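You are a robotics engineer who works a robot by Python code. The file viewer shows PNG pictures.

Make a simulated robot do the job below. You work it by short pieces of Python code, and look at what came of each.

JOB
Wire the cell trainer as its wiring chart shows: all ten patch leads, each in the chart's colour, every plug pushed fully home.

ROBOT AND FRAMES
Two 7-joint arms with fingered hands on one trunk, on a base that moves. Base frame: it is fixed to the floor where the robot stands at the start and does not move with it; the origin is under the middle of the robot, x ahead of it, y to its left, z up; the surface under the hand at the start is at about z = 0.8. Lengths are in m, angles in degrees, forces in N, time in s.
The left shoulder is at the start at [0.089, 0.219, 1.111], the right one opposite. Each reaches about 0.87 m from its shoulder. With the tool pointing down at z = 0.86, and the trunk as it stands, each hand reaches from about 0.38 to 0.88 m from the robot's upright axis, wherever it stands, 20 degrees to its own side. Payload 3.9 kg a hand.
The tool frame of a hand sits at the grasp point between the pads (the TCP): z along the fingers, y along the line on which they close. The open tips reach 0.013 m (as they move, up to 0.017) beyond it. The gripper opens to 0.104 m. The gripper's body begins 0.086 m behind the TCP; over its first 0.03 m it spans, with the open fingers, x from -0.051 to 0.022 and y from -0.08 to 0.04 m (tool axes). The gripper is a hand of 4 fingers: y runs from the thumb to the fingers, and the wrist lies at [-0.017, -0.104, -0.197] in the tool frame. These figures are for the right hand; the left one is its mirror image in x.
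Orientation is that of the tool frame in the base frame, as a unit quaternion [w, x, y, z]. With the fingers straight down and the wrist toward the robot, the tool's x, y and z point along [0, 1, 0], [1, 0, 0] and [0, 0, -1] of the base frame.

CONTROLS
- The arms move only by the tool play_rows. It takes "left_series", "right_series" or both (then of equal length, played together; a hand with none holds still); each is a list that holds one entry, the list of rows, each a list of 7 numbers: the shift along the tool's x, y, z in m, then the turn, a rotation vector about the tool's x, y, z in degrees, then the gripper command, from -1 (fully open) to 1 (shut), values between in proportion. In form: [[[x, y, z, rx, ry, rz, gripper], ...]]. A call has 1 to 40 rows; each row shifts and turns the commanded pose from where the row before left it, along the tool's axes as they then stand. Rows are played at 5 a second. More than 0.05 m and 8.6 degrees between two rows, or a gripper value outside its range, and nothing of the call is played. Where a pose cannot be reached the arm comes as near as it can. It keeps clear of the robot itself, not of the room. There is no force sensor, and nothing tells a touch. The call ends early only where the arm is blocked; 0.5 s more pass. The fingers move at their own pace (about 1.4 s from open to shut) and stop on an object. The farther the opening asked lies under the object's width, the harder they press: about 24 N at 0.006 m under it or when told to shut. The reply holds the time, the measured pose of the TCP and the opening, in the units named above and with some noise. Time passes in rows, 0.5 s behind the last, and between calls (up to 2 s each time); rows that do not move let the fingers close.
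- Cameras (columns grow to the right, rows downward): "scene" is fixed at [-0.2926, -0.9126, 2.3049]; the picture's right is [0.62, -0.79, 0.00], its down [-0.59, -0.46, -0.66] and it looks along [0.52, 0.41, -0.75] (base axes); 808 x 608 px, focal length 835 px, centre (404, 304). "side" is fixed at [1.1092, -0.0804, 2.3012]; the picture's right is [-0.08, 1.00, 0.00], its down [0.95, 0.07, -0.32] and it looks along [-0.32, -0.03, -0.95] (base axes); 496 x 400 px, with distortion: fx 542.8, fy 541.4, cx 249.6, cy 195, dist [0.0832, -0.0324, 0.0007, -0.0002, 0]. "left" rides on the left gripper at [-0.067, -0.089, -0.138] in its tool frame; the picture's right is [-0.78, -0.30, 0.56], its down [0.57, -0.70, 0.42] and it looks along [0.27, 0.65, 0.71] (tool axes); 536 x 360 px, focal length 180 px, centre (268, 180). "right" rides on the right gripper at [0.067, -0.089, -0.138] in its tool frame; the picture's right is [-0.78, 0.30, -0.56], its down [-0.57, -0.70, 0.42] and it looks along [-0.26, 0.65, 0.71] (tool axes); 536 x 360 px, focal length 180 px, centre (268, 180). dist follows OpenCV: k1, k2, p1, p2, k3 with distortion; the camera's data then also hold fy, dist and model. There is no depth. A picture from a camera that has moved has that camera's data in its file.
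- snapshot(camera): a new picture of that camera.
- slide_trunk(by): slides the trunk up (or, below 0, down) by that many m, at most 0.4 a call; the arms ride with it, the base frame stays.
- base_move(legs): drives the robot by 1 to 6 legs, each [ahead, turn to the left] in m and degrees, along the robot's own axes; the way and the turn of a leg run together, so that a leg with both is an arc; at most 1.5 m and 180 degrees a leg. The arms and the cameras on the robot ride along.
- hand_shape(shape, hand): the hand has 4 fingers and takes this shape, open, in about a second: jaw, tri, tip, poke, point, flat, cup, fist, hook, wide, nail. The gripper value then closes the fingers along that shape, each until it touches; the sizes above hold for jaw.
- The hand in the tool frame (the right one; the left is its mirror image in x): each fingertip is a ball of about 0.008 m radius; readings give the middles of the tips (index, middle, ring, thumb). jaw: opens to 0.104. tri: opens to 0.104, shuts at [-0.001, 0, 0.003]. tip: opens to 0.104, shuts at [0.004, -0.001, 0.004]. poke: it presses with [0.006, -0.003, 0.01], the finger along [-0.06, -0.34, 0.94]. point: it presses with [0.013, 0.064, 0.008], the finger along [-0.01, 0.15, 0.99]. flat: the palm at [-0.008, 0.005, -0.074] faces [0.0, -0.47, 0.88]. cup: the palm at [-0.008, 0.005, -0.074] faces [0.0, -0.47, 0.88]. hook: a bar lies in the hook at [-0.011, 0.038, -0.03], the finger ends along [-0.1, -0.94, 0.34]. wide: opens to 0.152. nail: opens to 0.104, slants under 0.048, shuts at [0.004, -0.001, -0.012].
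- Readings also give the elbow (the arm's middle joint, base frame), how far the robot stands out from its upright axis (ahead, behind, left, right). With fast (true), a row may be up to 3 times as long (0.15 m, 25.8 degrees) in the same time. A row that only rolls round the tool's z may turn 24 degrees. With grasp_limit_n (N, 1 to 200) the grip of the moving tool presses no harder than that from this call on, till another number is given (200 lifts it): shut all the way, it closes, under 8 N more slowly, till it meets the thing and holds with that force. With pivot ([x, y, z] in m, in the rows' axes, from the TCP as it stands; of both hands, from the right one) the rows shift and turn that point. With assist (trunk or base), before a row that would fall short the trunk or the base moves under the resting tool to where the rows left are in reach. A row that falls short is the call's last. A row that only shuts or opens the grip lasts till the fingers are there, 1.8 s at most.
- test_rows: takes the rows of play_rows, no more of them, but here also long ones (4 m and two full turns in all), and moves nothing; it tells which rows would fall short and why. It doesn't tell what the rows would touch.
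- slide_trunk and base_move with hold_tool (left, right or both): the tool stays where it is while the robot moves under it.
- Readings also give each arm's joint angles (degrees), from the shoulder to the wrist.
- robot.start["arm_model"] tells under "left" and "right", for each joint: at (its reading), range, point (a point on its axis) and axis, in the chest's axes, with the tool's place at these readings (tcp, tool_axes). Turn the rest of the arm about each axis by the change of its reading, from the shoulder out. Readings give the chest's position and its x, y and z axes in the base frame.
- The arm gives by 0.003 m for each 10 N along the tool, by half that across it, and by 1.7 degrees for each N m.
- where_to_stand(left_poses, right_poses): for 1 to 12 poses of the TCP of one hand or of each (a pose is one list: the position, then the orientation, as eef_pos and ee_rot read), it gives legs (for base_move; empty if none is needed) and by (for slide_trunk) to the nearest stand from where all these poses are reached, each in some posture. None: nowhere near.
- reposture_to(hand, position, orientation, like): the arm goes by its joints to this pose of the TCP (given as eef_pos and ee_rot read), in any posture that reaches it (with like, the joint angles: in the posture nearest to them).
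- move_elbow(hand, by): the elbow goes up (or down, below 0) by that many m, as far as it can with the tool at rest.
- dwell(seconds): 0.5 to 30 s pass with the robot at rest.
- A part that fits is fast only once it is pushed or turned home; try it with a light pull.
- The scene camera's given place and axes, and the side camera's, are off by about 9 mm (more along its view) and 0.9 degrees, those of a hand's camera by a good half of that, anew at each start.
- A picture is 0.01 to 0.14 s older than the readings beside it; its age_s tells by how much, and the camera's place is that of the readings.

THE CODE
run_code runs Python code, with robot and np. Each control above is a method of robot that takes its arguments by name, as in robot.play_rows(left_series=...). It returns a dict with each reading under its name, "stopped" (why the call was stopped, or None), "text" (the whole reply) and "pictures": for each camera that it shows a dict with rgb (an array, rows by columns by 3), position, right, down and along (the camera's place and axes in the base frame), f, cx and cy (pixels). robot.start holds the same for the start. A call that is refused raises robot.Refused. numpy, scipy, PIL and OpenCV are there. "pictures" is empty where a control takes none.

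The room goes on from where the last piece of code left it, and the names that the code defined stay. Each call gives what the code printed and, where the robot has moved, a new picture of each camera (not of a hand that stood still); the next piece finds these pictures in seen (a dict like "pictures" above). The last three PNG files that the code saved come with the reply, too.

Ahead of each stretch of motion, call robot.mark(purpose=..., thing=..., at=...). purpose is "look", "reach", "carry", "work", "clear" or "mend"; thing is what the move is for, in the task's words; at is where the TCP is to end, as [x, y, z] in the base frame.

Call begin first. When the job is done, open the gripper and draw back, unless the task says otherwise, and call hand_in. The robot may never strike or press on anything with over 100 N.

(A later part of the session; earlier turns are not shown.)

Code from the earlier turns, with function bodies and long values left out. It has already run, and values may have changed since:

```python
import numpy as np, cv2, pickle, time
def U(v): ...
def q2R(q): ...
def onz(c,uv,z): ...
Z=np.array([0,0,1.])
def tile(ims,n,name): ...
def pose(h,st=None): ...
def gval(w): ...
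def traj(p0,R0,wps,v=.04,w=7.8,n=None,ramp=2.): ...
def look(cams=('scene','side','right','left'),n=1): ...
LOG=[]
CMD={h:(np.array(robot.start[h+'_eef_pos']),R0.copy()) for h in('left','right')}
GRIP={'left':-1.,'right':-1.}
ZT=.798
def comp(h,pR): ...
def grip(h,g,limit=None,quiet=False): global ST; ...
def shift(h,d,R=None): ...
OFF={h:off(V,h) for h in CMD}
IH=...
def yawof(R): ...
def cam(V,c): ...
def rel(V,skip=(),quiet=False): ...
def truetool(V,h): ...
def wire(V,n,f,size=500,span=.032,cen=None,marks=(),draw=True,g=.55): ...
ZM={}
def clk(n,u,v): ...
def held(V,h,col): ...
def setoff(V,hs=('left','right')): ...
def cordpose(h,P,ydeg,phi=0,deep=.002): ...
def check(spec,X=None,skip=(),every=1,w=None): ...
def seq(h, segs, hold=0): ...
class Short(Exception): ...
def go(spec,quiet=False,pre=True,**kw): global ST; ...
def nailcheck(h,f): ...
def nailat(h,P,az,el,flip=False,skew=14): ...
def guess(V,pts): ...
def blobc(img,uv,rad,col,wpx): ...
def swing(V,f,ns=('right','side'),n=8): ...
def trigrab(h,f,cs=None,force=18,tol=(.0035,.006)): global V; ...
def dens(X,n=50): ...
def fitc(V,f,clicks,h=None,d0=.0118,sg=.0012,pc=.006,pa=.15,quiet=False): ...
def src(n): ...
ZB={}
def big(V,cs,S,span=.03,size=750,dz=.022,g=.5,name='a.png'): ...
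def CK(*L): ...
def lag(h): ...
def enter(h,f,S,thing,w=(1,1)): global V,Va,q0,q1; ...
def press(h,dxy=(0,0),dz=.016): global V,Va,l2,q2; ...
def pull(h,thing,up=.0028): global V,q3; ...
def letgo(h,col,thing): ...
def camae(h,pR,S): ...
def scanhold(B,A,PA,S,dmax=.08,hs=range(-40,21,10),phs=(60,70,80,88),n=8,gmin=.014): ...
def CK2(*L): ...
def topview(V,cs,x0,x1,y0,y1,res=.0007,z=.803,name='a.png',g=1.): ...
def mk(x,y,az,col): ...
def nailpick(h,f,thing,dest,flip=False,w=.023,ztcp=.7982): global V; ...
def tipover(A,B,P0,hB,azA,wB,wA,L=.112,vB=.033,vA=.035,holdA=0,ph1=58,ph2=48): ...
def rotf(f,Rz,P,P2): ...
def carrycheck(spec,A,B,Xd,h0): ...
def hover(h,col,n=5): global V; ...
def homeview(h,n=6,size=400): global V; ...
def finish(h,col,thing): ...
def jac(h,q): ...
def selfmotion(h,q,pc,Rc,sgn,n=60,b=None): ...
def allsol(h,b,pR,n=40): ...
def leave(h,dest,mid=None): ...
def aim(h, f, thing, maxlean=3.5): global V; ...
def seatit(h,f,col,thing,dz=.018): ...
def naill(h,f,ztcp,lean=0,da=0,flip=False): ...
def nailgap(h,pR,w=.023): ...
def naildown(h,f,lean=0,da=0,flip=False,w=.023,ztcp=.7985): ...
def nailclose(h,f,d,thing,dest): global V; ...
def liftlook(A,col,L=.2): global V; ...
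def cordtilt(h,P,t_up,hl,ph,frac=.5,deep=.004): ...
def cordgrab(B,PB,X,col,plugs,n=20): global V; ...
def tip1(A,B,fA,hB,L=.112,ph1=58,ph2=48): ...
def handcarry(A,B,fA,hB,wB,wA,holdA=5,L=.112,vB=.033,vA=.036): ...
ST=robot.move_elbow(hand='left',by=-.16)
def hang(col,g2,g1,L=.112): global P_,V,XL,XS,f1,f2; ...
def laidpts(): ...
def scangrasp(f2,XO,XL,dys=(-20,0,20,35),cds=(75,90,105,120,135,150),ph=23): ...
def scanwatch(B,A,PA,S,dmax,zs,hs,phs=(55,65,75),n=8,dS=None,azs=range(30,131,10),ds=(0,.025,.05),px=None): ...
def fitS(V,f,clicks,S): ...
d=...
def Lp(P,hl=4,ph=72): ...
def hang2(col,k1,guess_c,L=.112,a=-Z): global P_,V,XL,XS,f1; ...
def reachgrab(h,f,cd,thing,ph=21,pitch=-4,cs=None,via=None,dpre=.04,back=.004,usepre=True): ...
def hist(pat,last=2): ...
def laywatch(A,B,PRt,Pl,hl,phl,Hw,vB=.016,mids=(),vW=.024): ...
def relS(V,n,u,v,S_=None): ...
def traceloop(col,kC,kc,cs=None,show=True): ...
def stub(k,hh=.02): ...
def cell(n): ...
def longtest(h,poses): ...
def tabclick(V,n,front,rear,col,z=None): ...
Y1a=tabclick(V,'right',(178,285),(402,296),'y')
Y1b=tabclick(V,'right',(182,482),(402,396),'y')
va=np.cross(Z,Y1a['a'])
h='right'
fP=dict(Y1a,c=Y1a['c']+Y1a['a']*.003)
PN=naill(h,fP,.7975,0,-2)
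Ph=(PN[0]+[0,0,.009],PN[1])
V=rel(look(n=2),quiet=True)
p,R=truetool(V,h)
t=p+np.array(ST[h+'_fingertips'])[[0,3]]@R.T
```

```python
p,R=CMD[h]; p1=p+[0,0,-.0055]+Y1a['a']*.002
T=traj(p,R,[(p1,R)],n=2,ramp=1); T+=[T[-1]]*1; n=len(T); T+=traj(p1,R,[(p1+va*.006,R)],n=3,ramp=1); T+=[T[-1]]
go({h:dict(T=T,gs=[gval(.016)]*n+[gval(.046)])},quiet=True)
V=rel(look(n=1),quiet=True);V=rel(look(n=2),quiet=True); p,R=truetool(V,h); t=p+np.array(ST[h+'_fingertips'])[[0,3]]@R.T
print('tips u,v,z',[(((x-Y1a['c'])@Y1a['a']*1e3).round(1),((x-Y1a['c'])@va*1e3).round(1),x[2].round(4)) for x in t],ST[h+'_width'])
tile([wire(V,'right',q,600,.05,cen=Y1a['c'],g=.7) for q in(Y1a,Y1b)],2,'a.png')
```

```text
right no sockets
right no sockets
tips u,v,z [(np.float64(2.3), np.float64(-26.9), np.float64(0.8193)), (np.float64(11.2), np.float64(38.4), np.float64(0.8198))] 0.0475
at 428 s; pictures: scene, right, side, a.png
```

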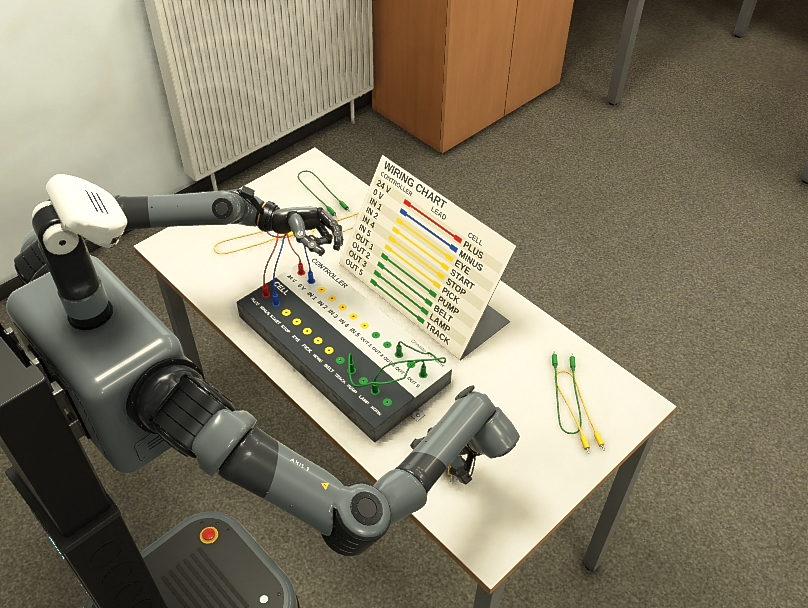

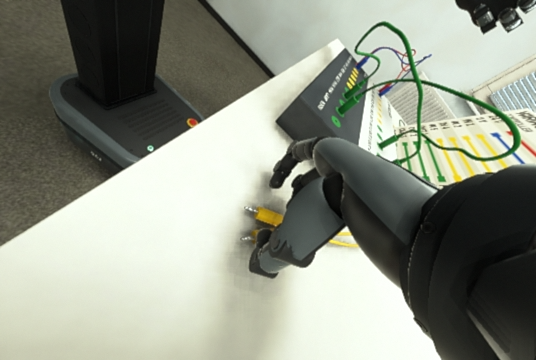

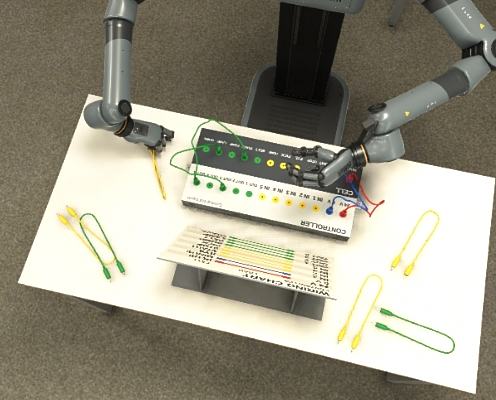

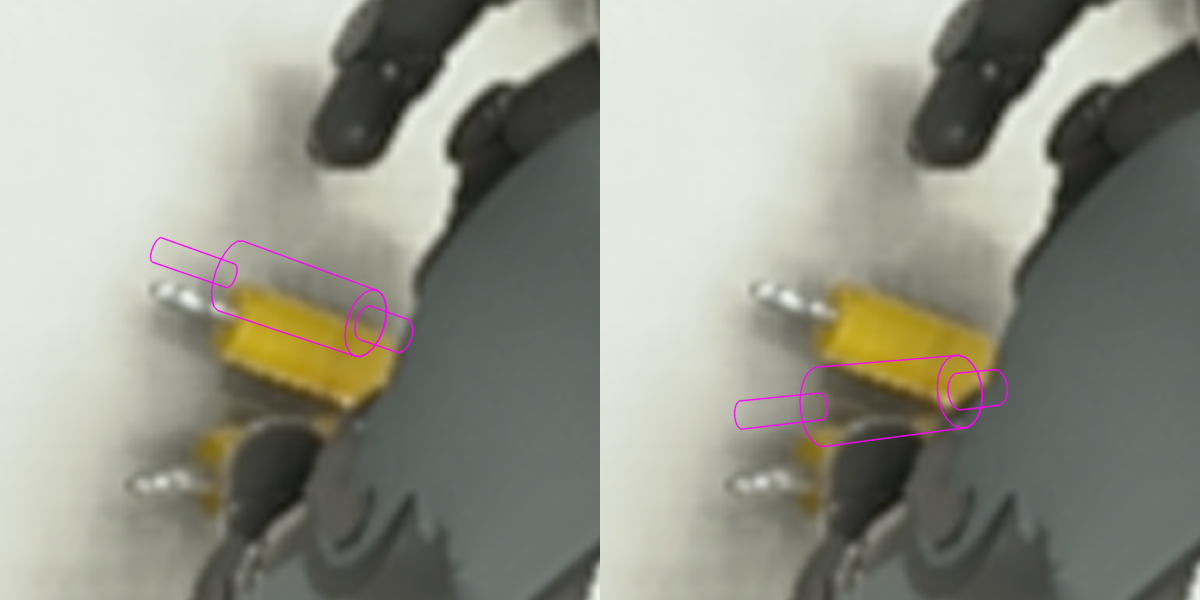

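```python
V=rel(look(n=8),quiet=True)
tile([wire(V,n,None,500,sp,cen=np.array([.54,-.41,.815]),g=g_,draw=False) for n,sp,g_ in(('right',.13,.8),('left',.12,.8),('side',.12,1.3))],3,'b.png')
big(V,['right'],Y1a['c']+va*.015,span=.04,dz=0,g=.7)
print(np.round(np.array(ST[h+'_fingertips'])[[0,3]]*1e3,1).tolist())
```

```text
right no sockets
[[10.6, 29.9, -12.4], [1.1, -35.3, -12.4]]
at 428 s; pictures: b.png, a.png
```

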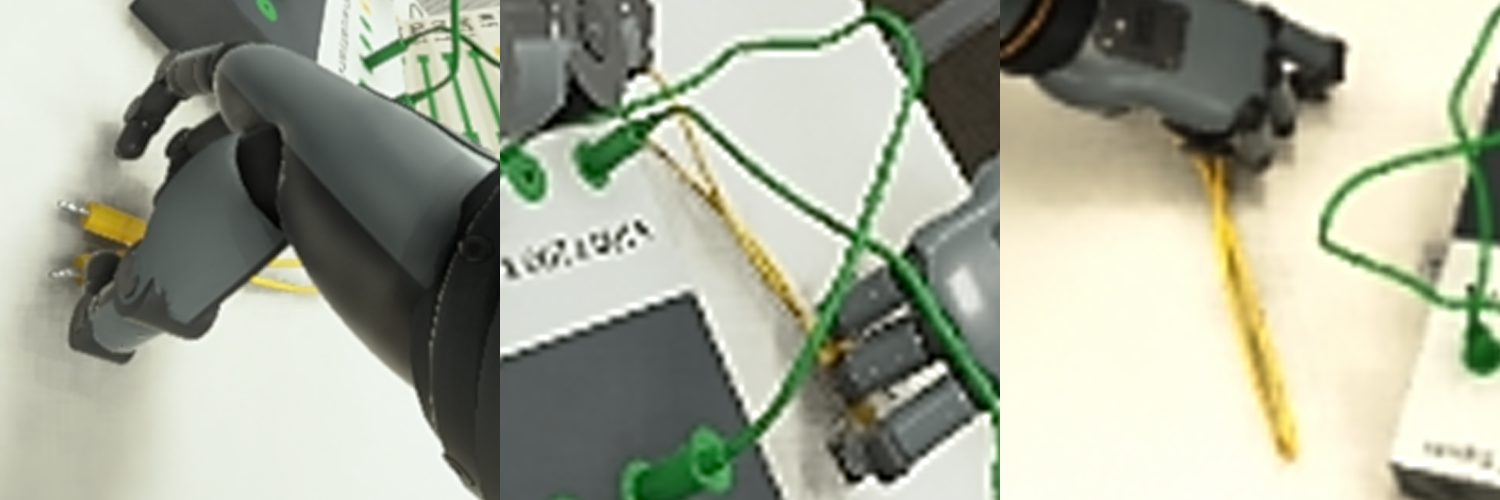

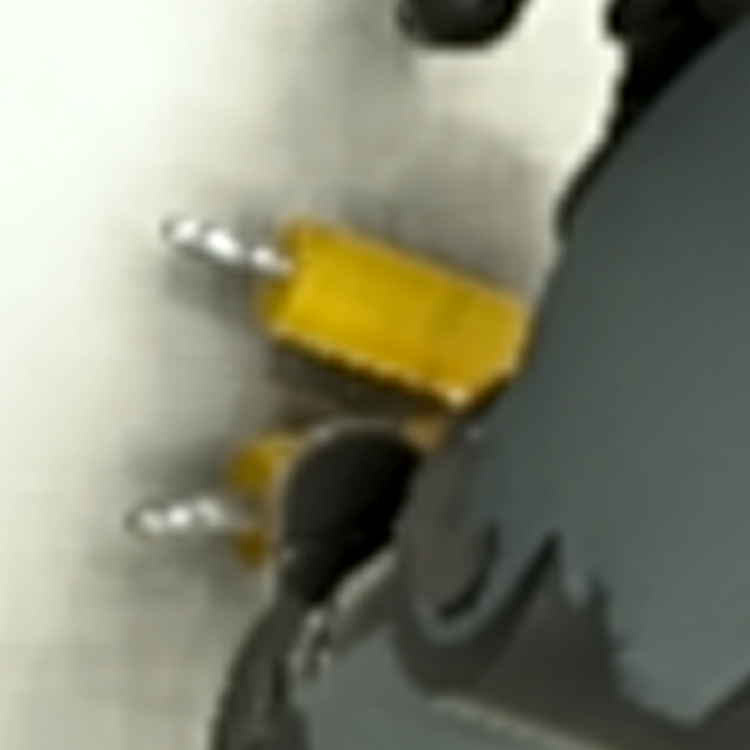

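```python
def tabtip(V,n,tip,front,col,z=None):
    for k in ZB: ZM[k]=ZB[k].copy()
    c=cam(V,n); z=ZT+.006 if z is None else z
    A,B=[onz(c,clk(n,u%750,v),z) for u,v in(tip,front)]; return A,B
A1,B1_=tabtip(V,'right',(165,226),(287,274),'y'); _,C1=tabtip(V,'right',(165,226),(500,349),'y'); A2,B2_=tabtip(V,'right',(128,521),(250,506),'y')
a1=U(A1-C1); P1=dict(c=B1_-a1*.014,a=a1,col='y',az=float(np.degrees(np.arctan2(a1[1],a1[0]))),el=0.); a2=U(A2-B2_); P2=dict(c=B2_-a2*.014,a=a2,col='y',az=float(np.degrees(np.arctan2(a2[1],a2[0]))),el=0.)
va=np.cross(Z,a1); uv=lambda X:(np.array([(X-P1['c'])@a1,(X-P1['c'])@va])*1e3).round(1)
print(P1['c'],P1['az'],P2['c'],P2['az']); print('P1 tip',uv(A1),'P2 centre',uv(P2['c']),'front',uv(B2_),'tip',uv(A2))
p,R=truetool(V,h); t=p+np.array(ST[h+'_fingertips'])[[0,3]]@R.T; print([uv(x) for x in t])
tile([wire(V,'right',q,600,.04,cen=P1['c']+va*.01,g=.7) for q in(P1,P2)],2,'a.png')
```

```text
[ 0.4664 -0.4354  0.804 ] -166.44587837200058 [ 0.47   -0.4549  0.804 ] -146.4647577786674
P1 tip [28.8 -0.3] P2 centre [ 1.1 19.8] front [14.2 24.6] tip [26.7 29.1]
[array([  5.3, -34.3]), array([12.2, 31.2])]
at 428 s; pictures: a.png
```

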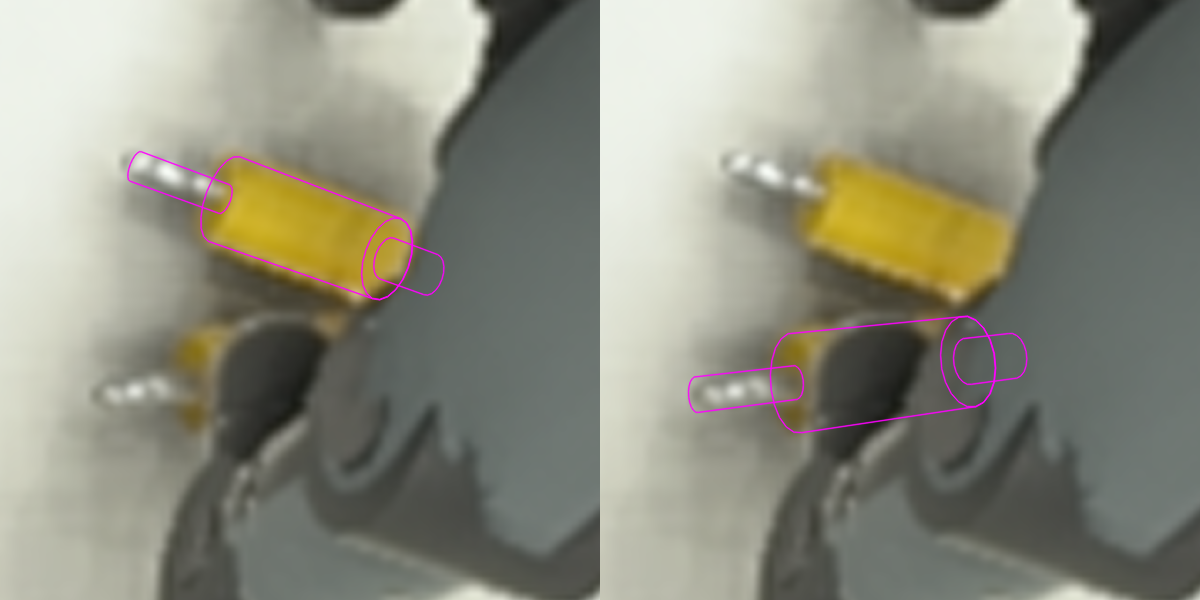

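```python
robot.mark(purpose='reach',thing='yellow patch lead: part its two plugs',at=[.457,-.449,.805])
pt,Rt=truetool(V,h); cen=pt+Rt@np.array([.004,-.0015,-.012]); tg=P1['c']+a1*.009+va*.0113; dd=tg-cen; dd[2]=0; print(dd)
p,R=CMD[h]; T=traj(p,R,[(p+[0,0,.005],R)],n=2,ramp=1); n=len(T); T+=traj(*T[-1],[(p+dd+[0,0,.005],R)],n=3,ramp=1); T+=[T[-1]]
go({h:dict(T=T,gs=[GRIP[h]]*1+[gval(.001)])},quiet=True)
V=rel(look(n=1),quiet=True);V=rel(look(n=4),quiet=True); p,R=truetool(V,h); t=p+np.array(ST[h+'_fingertips'])[[0,3]]@R.T; print([uv(x) for x in t],t[:,2],ST[h+'_width'])
big(V,['right','side'],P1['c']+va*.01,span=.04,dz=0,g=.7)
tile([wire(V,'right',q,500,.04,cen=P1['c']+va*.01,g=.7) for q in(P1,P2)],2,'b.png')
```

```text
[ 0.0009 -0.0137  0.    ]
[array([6.2, 1.2]), array([ 5.6, 29.4])] [0.8215 0.8237] 0.0131
at 430 s; pictures: scene, right, side, a.png, b.png
```

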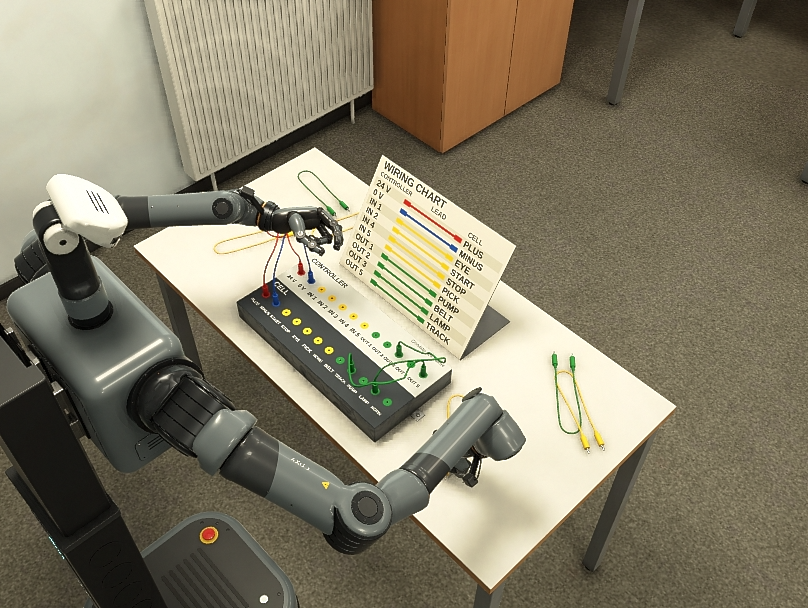

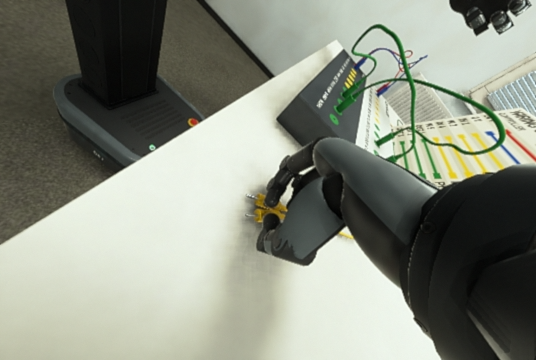

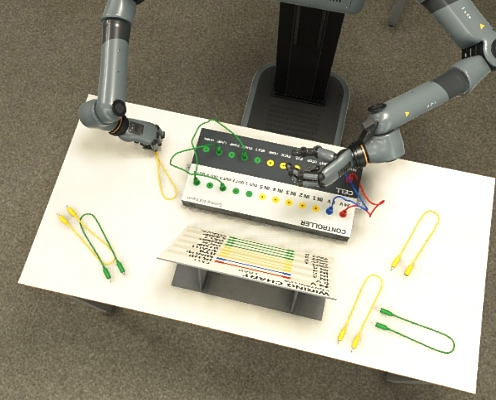

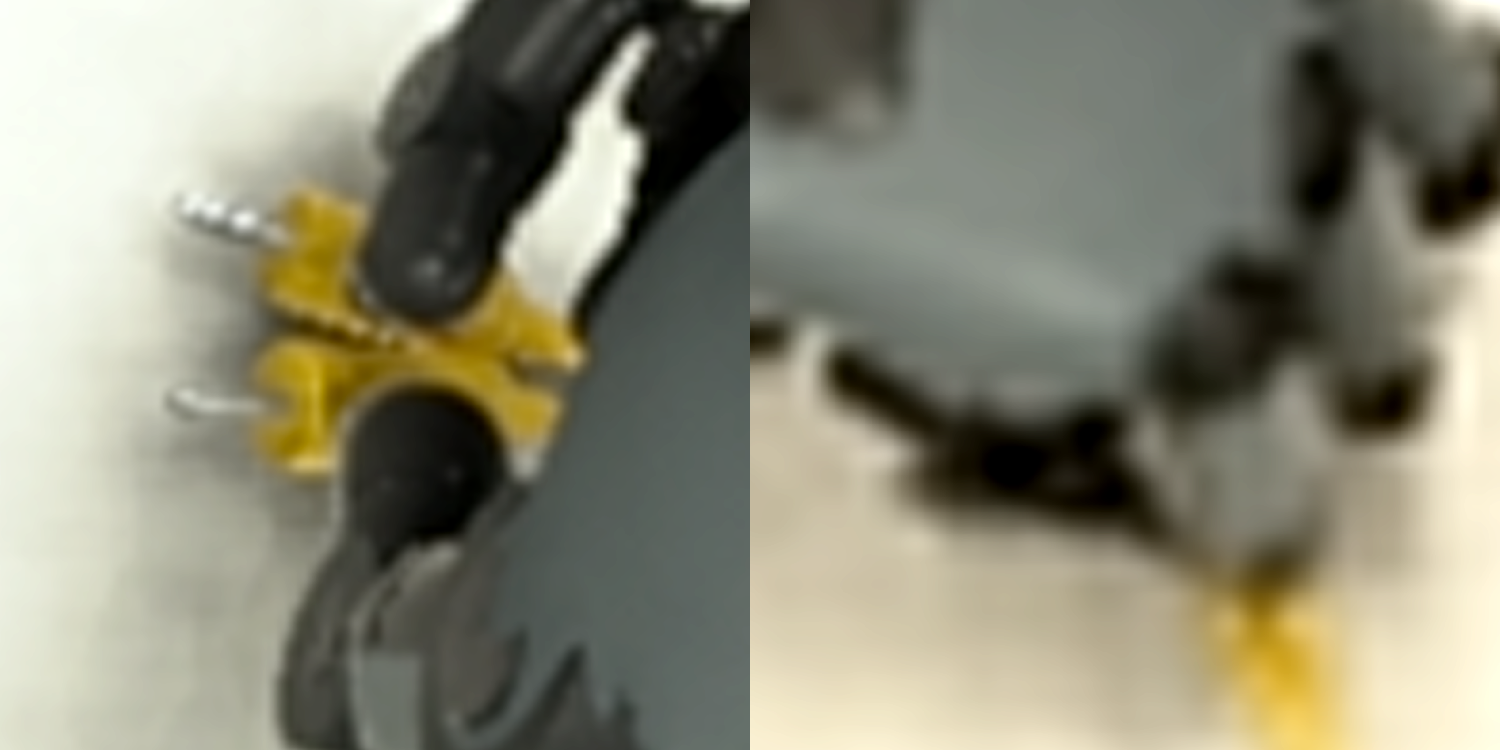

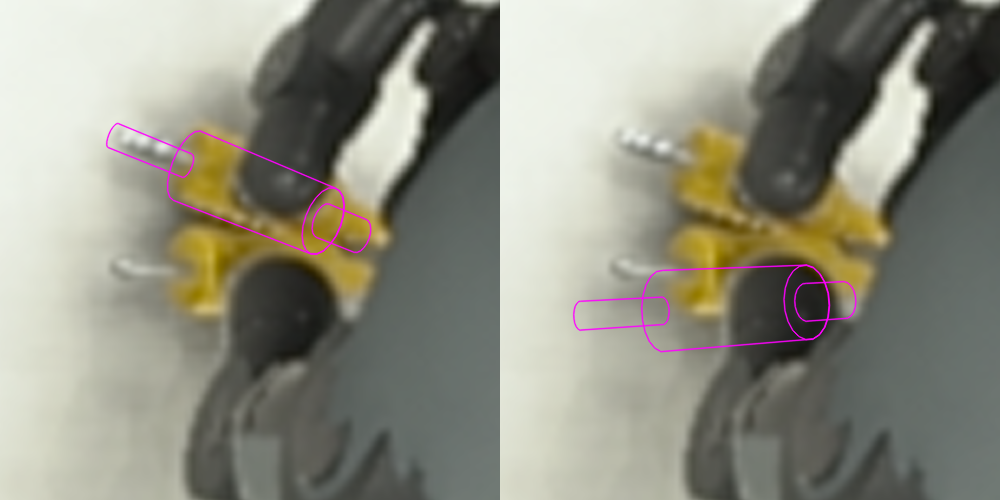

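```python
r=robot.snapshot(camera='right'); print(r['text'][:1200])
V=rel(look(n=6),quiet=True)
big(V,['right','left'],P1['c']+va*.01,span=.04,dz=0,g=.7)
topview(V,['scene','side'],.42,.68,-.52,-.32,res=.0004,name='b.png',g=1.1)
```

```text
taken
at 430 s; pictures: a.png, b.png
```

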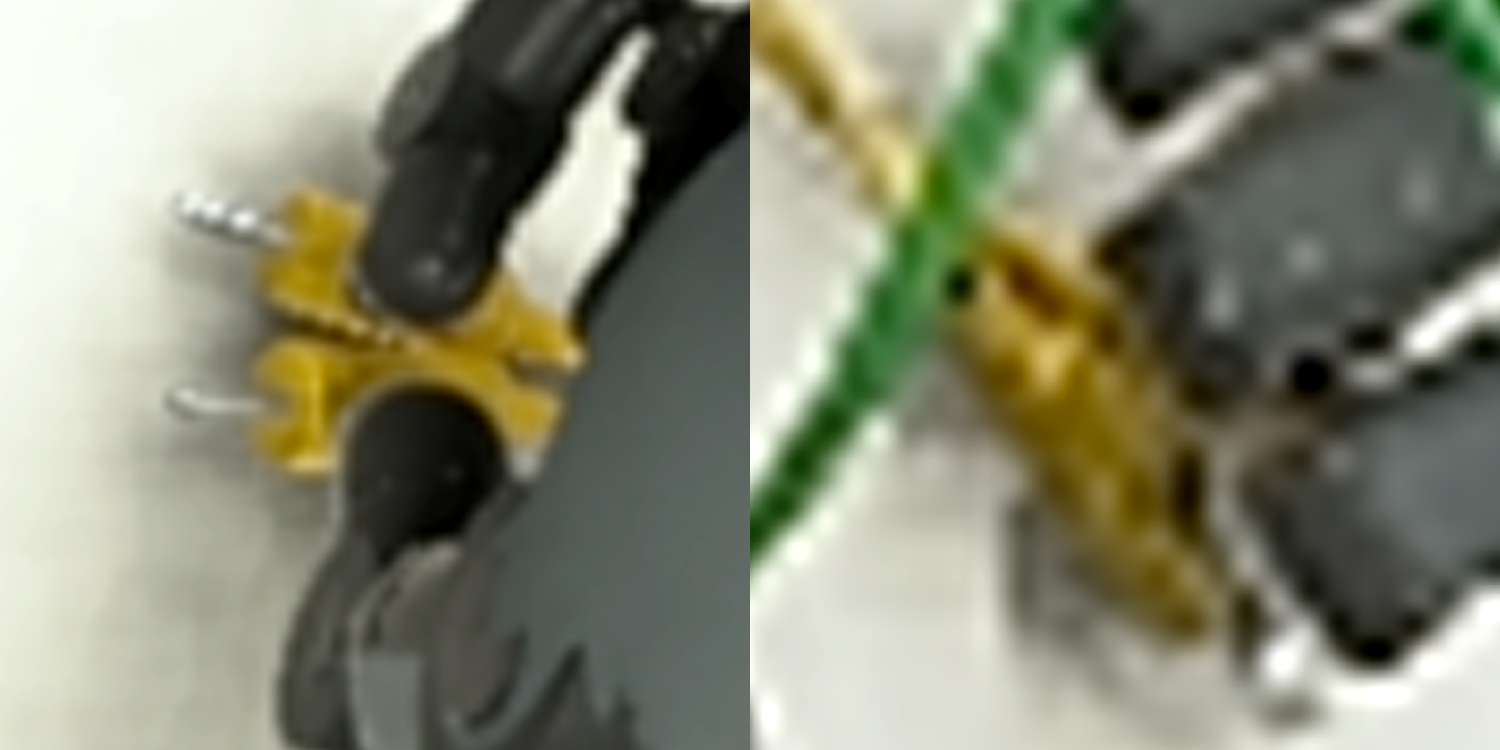

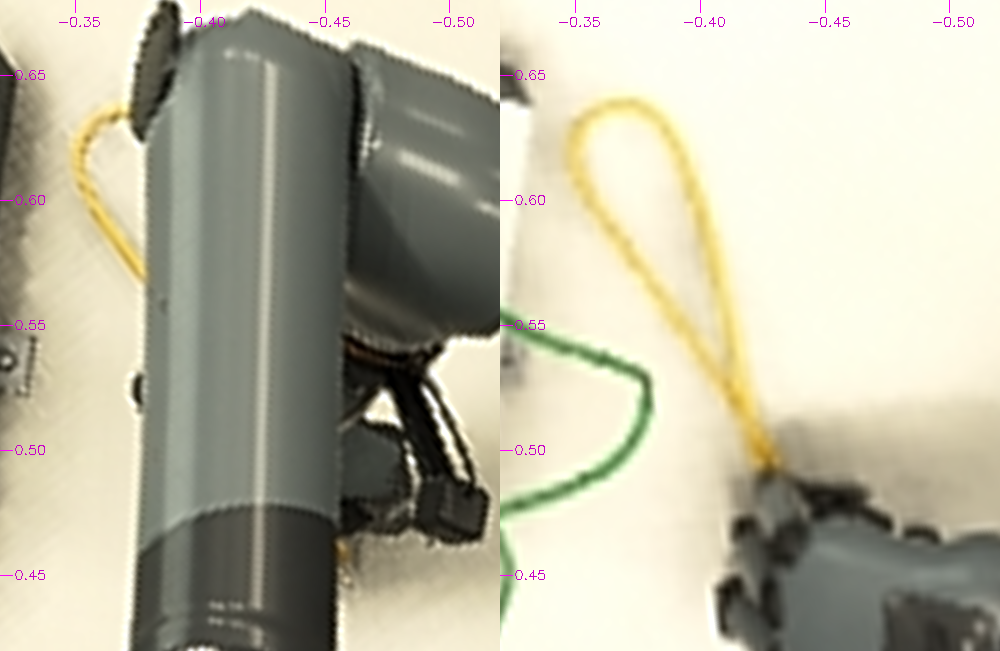

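```python
robot.mark(purpose='carry',thing='yellow patch lead (IN 1 to EYE)',at=[.57,-.44,1.165])
go({h:dict(wps=[shift(h,[0,0,.02])],v=.008,ramp=1)},quiet=True)
V=rel(look(n=1),quiet=True);V=rel(look(n=4),quiet=True); p,R=truetool(V,h); tt=np.array(ST[h+'_fingertips'])[[0,3]]; t=p+tt@R.T; print((tt*1e3).round(1).tolist(),t[:,2],ST[h+'_width'])
big(V,['right','left'],t.mean(0)-[0,0,.01],span=.04,dz=0,g=.7)
```

```text
right no sockets
right no sockets
[[6.9, 1.2, -13.3], [-0.9, -5.7, -14.6]] [0.8444 0.8457] 0.0
at 433 s; pictures: scene, right, side, a.png
```

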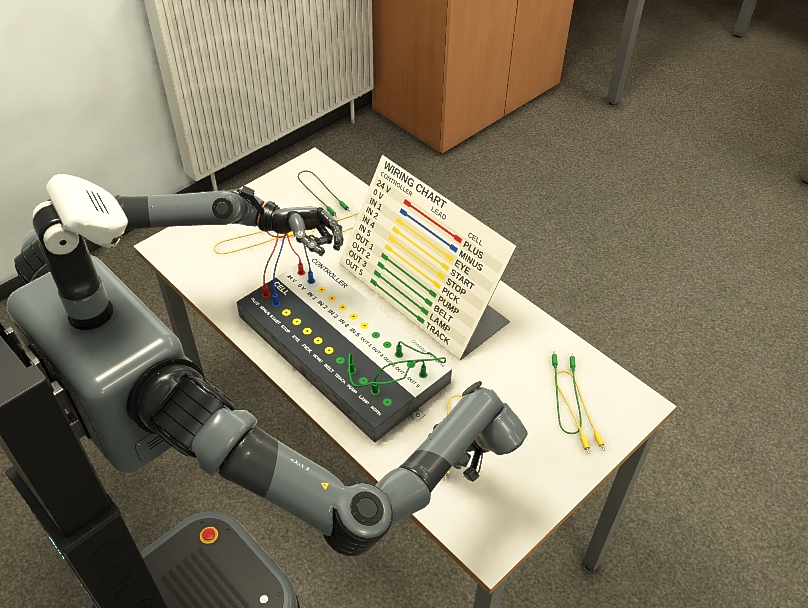

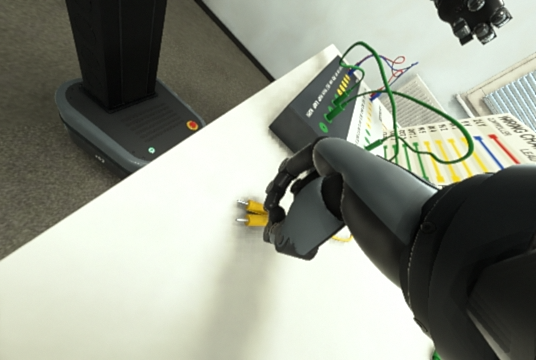

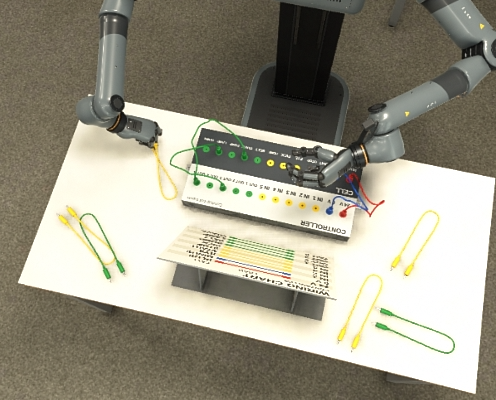

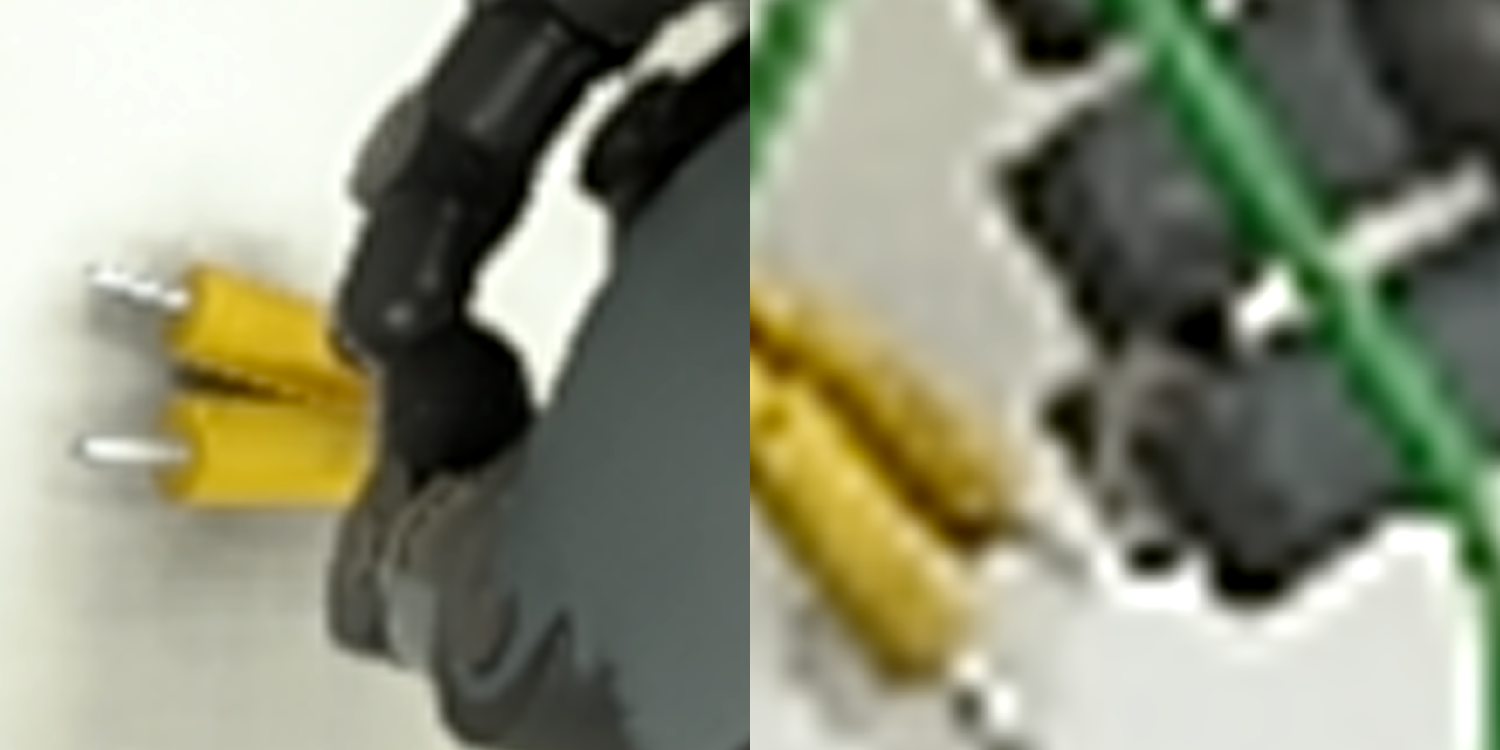

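```python
A1,B1_=tabtip(V,'right',(85,272),(190,305),'y'); _,C1=tabtip(V,'right',(85,272),(325,347),'y'); A2,B2_=tabtip(V,'right',(75,447),(188,452),'y'); _,C2=tabtip(V,'right',(85,272),(350,456),'y')
def mkf(A,B,C):
    a=U(A-C); return dict(c=B-a*.014,a=a,col='y',az=float(np.degrees(np.arctan2(a[1],a[0]))),el=0.)
P1=mkf(A1,B1_,C1); P2=mkf(A2,B2_,C2); a1=P1['a']; va=np.cross(Z,a1)
print(P1['c'],P1['az'],P2['c'],P2['az']); print('P1 tip',uv(A1),'P2 centre',uv(P2['c']),'front',uv(B2_),'tip',uv(A2))
print([uv(x) for x in t])
tile([wire(V,'right',q,500,.04,cen=P1['c']+va*.01,g=.7) for q in(P1,P2)],2,'a.png')
```

```text
[ 0.4619 -0.4311  0.804 ] -162.87058460763248 [ 0.468  -0.4453  0.804 ] -150.8930238987626
P1 tip [28.3 -0. ] P2 centre [-1.7 15.4] front [12.  18.3] tip [26.2 21.2]
[array([ 9.2, 12.1]), array([ 3.9, 21. ])]
at 433 s; pictures: a.png
```

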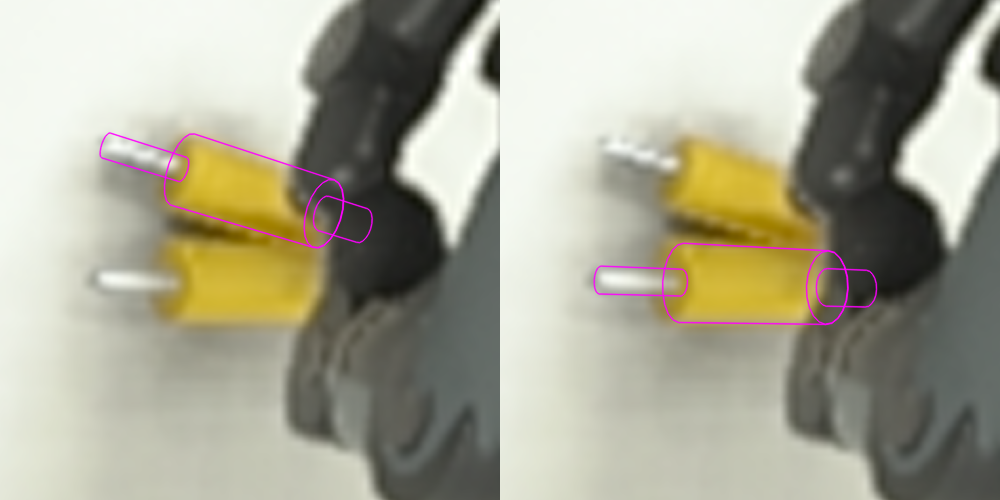

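```python
setoff(V,hs=['right']); Rt=truetool(V,h)[1]; th=np.array([-.0002,-.0205,-.013])
def thumbat(u,v,z): 
    p=P1['c']+a1*u+va*v-Rt@th; p[2]=z; return comp(h,(p,Rt))
robot.mark(purpose='mend',thing='yellow patch lead: slide its plug clear of the other',at=[float(x) for x in thumbat(.022,-.017,.7995)[0]])
p,R=CMD[h]
T=traj(p,R,[thumbat(.0235,.0105,.817)],n=3,ramp=1); T+=traj(*T[-1],[thumbat(.0235,.0105,.7995)],n=3,ramp=1); T+=traj(*T[-1],[thumbat(.0225,-.005,.7995),thumbat(.0195,-.018,.7995)],v=.008,ramp=1)
T+=traj(*T[-1],[thumbat(.021,-.012,.8015),thumbat(.012,-.004,.822)],v=.01,ramp=1)
go({h:dict(T=T,gs=[gval(.023)])},quiet=True)
V=rel(look(n=1),quiet=True);V=rel(look(n=4),quiet=True)
big(V,['right'],P1['c'],span=.05,dz=0,g=.7)
```

```text
right no sockets
right no sockets
at 436 s; pictures: scene, right, side, a.png
```

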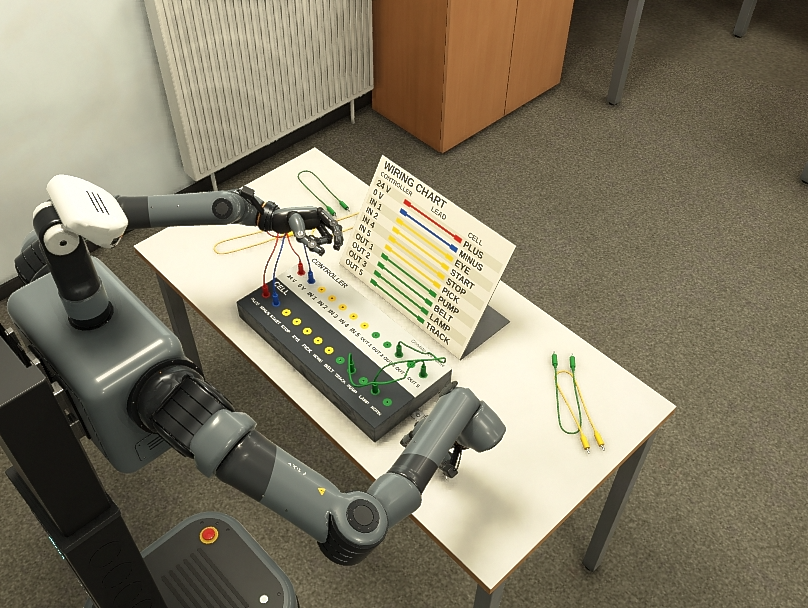

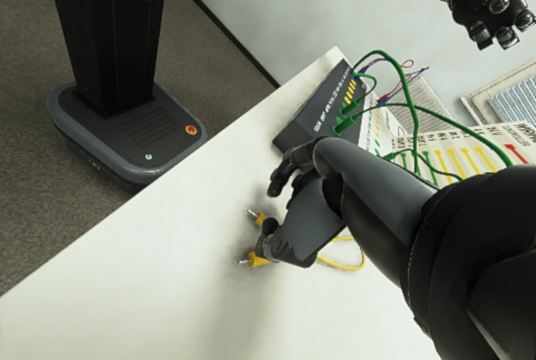

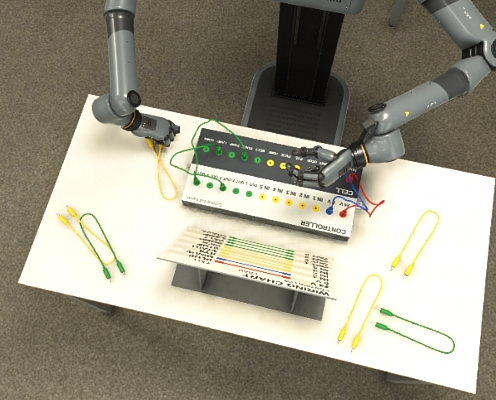

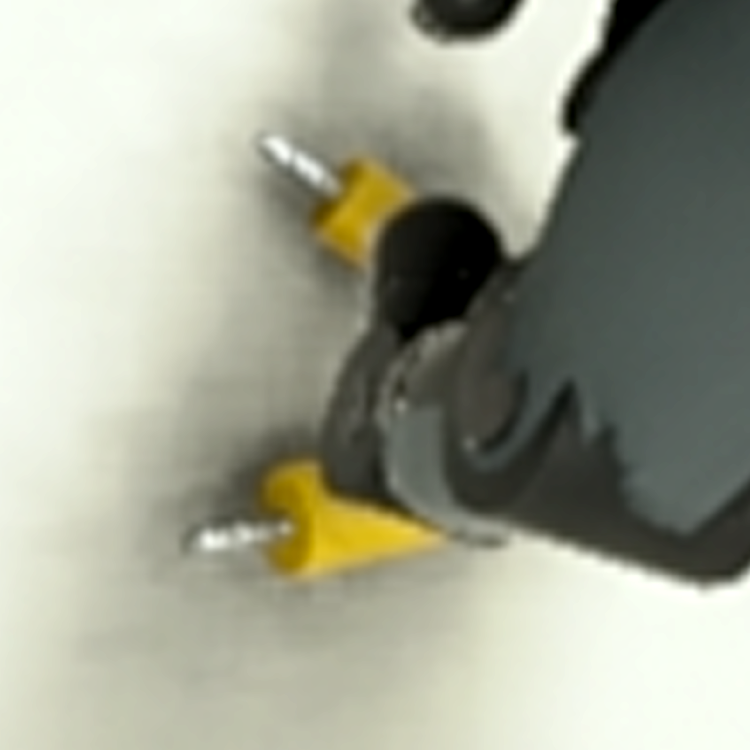

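```python
A1,B1_=tabtip(V,'right',(262,138),(342,195),'y'); A2,B2_=tabtip(V,'right',(190,540),(288,522),'y')
P1=mkf(A1,B1_,B1_); P2=mkf(A2,B2_,B2_); a1=P1['a']; va=np.cross(Z,a1); print(P1['c'],P1['az'],P2['c'],P2['az'],uv(P2['c']),uv(B2_))
setoff(V,hs=['right']); da=-6; PN=naill(h,P1,.7975,0,da); print(yawof(PN[1]),yawof(CMD[h][1]),PN[0],CMD[h][0])
robot.mark(purpose='reach',thing='yellow patch lead (IN 1 to EYE), first plug',at=[float(x) for x in PN[0]])
go({h:dict(wps=[comp(h,(PN[0]+[0,0,.017],PN[1])),comp(h,PN)+(.008,)],v=.012,ramp=1)},quiet=True)
V=rel(look(n=3),quiet=True); fA,d=nailcheck(h,P1); print('lag',lag(h).round(1))
tile([wire(V,'right',q,500,.04,cen=P1['c'],g=.7) for q in(P1,fA)],2,'a.png')
```

```text
[ 0.462  -0.4118  0.804 ] 177.3146921520737 [ 0.469  -0.4455  0.804 ] -147.31088211672872 [-8.6 33.3] [ 2.9 41.4]
67.31469215207369 89.5492167277939 [ 0.4667 -0.4121  0.7975] [ 0.4501 -0.411   0.8214]
plug - tips: along, across, z [ 1.7  2.6 -8.3] tcp z 0.8011
lag [1.1 3.1 3.6]
at 438 s; pictures: scene, right, side, a.png
```

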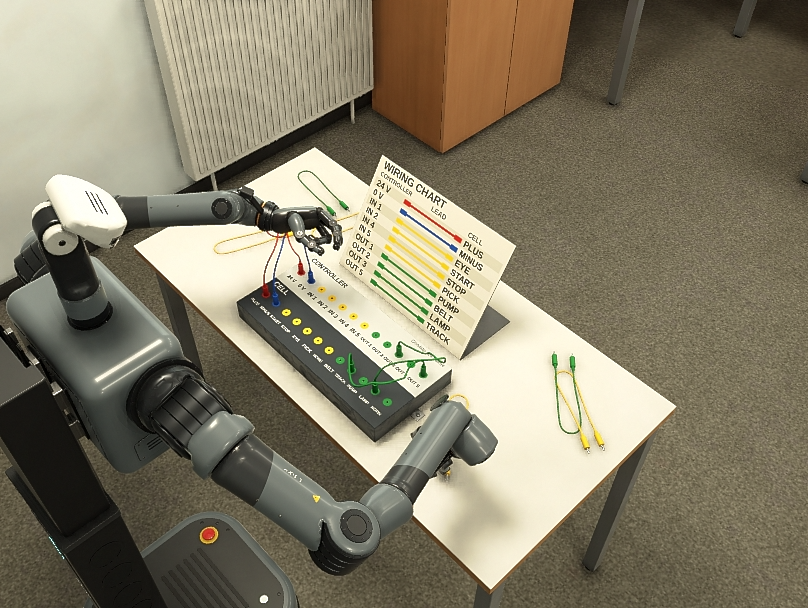

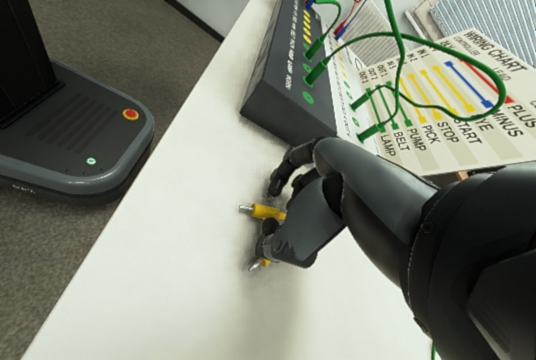

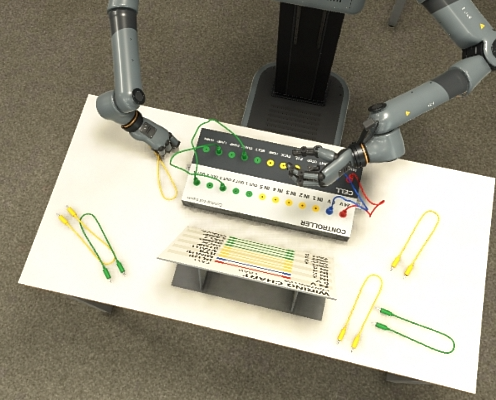

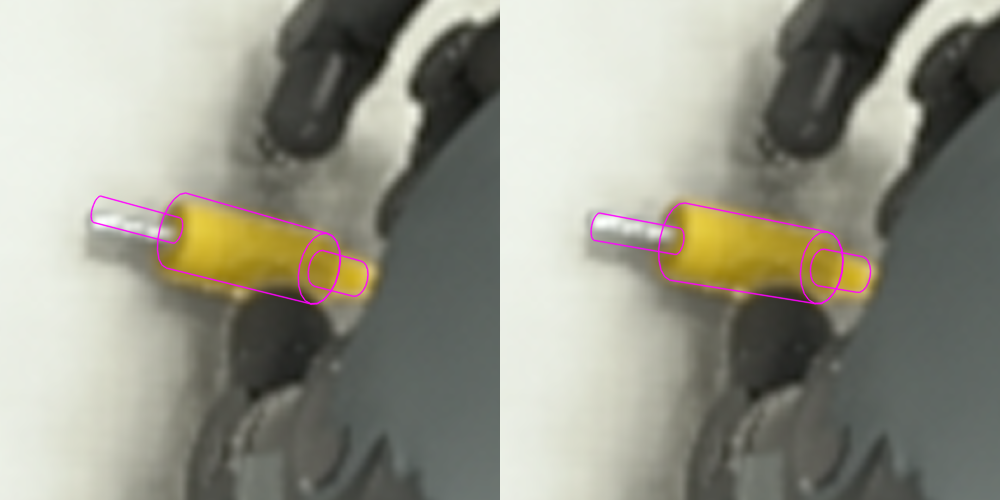

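```python
def nailclose(h,f,d,thing,dest):
    global V
    if not(abs(d[0])<4.5 and abs(d[1])<3.8 and d[2]>-8.6): print('NOT closed'); return False
    grip(h,1,5,quiet=True); t=np.array(ST[h+'_fingertips'])[[0,3]]; print('closed',ST[h+'_width'],np.round(t*1e3,1).tolist())
    R=pose(h)[1]; ax=U(t[0]-t[1]); a=R.T@f['a']; IH[h]=(t.mean(0)+[0,0,.003],U(a-(a@ax)*ax))
    robot.mark(purpose='carry',thing=thing,at=[float(x) for x in dest])
    go({h:dict(wps=[shift(h,[0,0,.024])],v=.008,ramp=1)},quiet=True)
    V=rel(look(n=1),quiet=True); t=np.array(ST[h+'_fingertips'])[[0,3]]; print('span mm',np.linalg.norm(t[0]-t[1]).round(4)*1e3)
    tile([wire(V,h,held(V,h,f['col']),350,.04,draw=d_,g=.8) for d_ in(False,True)],2,'a.png'); return np.linalg.norm(t[0]-t[1])>.019
ok=nailclose('right',fA,d,'yellow patch lead (IN 1 to EYE)',[.57,-.44,1.165]); print(ok,fA['az'])
```

```text
closed 0.0058 [[7.5, 8.8, -11.3], [-0.5, -14.0, -12.5]]
span mm 24.2
True -178.5473905462365
at 440 s; pictures: scene, right, side, a.png
```

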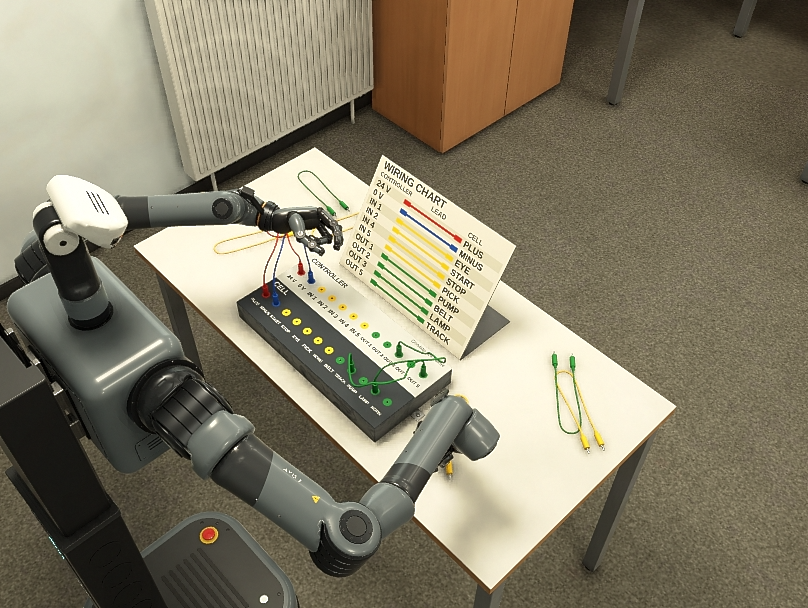

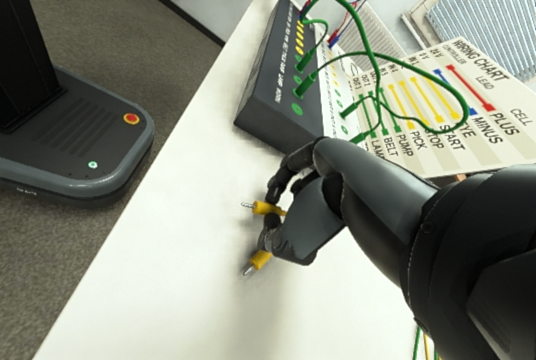

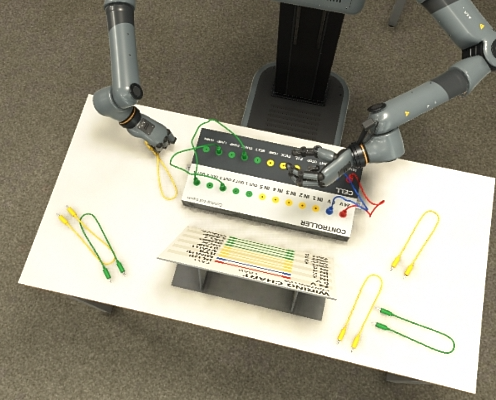

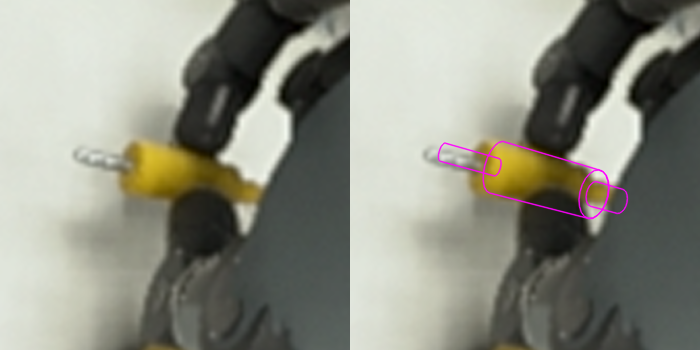

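```python
wr=[nailat('right',[.478,-.425,.90],152,24),nailat('right',[.515,-.445,1.04],120,57),nailat('right',[.56,-.44,1.245],84,92)]
Wl=cordpose('left',np.array([.575,-.365,1.115]),-19,82)
TR=seq('right',[dict(wps=wr,v=.03,w=6.8)]); TL=seq('left',[dict(wps=[Wl],v=.034,ramp=3)],hold=max(len(TR)-12,0))
spec={'right':dict(T=TR),'left':dict(T=TL)}
check(spec,every=3)
go(spec); V=look(n=1); V=look(n=1)
fA,X=liftlook('right','y',.36)
```

```text
0 hh  397 | r [ 0.467 -0.414  0.824] floor 14.3 chart 226 plugs 127.6 laid (71.1, (17, 17)) | l [ 0.6   -0.028  1.081] floor 190.7 chart 222 plugs 159.0 laid (79.9, (35, 175))
 3 hh  388 | r [ 0.474 -0.421  0.867] floor 53.7 chart 232 plugs 128.4 laid (76.7, (13, 16)) | l [ 0.6   -0.028  1.081] floor 190.7 chart 222 plugs 159.0 laid (79.9, (35, 175))
 6 hh  389 | r [ 0.486 -0.43   0.922] floor 106.2 chart 248 plugs 143.1 laid (80.2, (15, 72)) | l [ 0.6   -0.028  1.081] floor 190.7 chart 222 plugs 159.0 laid (79.9, (35, 175))
 9 hh  367 | r [ 0.502 -0.439  0.986] floor 168.9 chart 267 plugs 181.5 laid (89.5, (13, 73)) | l [ 0.599 -0.053  1.084] floor 193.1 chart 222 plugs 156.9 laid (93.2, (35, 175))
12 hh  259 | r [ 0.52  -0.441  1.06 ] floor 229.1 chart 287 plugs 221.9 laid (122.2, (18, 72)) | l [ 0.591 -0.159  1.095] floor 200.1 chart 220 plugs 167.0 laid (113.7, (45, 175))
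15 hh  147 | r [ 0.54  -0.439  1.145] floor 297.0 chart 311 plugs 280.6 laid (174.6, (18, 72)) | l [ 0.582 -0.27   1.107] floor 207.2 chart 218 plugs 179.0 laid (124.1, (18, 71))
18 hh  103 | r [ 0.559 -0.433  1.232] floor 361.0 chart 334 plugs 339.5 laid (234.7, (31, 72)) | l [ 0.576 -0.357  1.116] floor 212.8 chart 217 plugs 176.9 laid (101.0, (31, 72))
19 hh  101 | r [ 0.561 -0.432  1.241] floor 367.3 chart 336 plugs 345.4 laid (240.7, (31, 72)) | l [ 0.576 -0.363  1.116] floor 213.1 chart 217 plugs 176.9 laid (100.8, (30, 72))
20 rows: every row is in reach
20 rows, clock 444.9
  right [ 0.5621 -0.4301  1.2384] err [ 0.9  1.8 -2.2] w 0.0057 q [15, 74, 9, 88, 142, -63, 43]
  left [ 0.5733 -0.3622  1.1139] err [-2.2  1.  -2.4] w 0.0214 q [44, 2, -46, 85, 32, -25, 88]
left no sockets
left no sockets
c [ 0.559  -0.4386  1.2461] lean(deg x,y) [-7.3 -3.3] sd [0.21 0.4  0.13] rms 0.18
   in hand c [ 5.7 -3.2 -7.3] a [ 0.933 -0.359 -0.037] tips along [ -1.  -13.3  -1.7] dist [12.4 50.4 13.4]
[[0.562, -0.437, 1.225], [0.564, -0.439, 1.201], [0.566, -0.441, 1.177], [0.565, -0.443, 1.153], [0.566, -0.44, 1.13], [0.564, -0.438, 1.107], [0.557, -0.438, 1.084], [0.55, -0.437, 1.061], [0.553, -0.438, 1.037], [0.566, -0.439, 1.017], [0.581, -0.441, 0.999], [0.594, -0.439, 0.978], [0.597, -0.442, 0.955], [0.6, -0.443, 0.931], [0.605, -0.444, 0.908], [0.609, -0.444, 0.884]]
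at 446 s; pictures: scene, right, left, side, a.png
```

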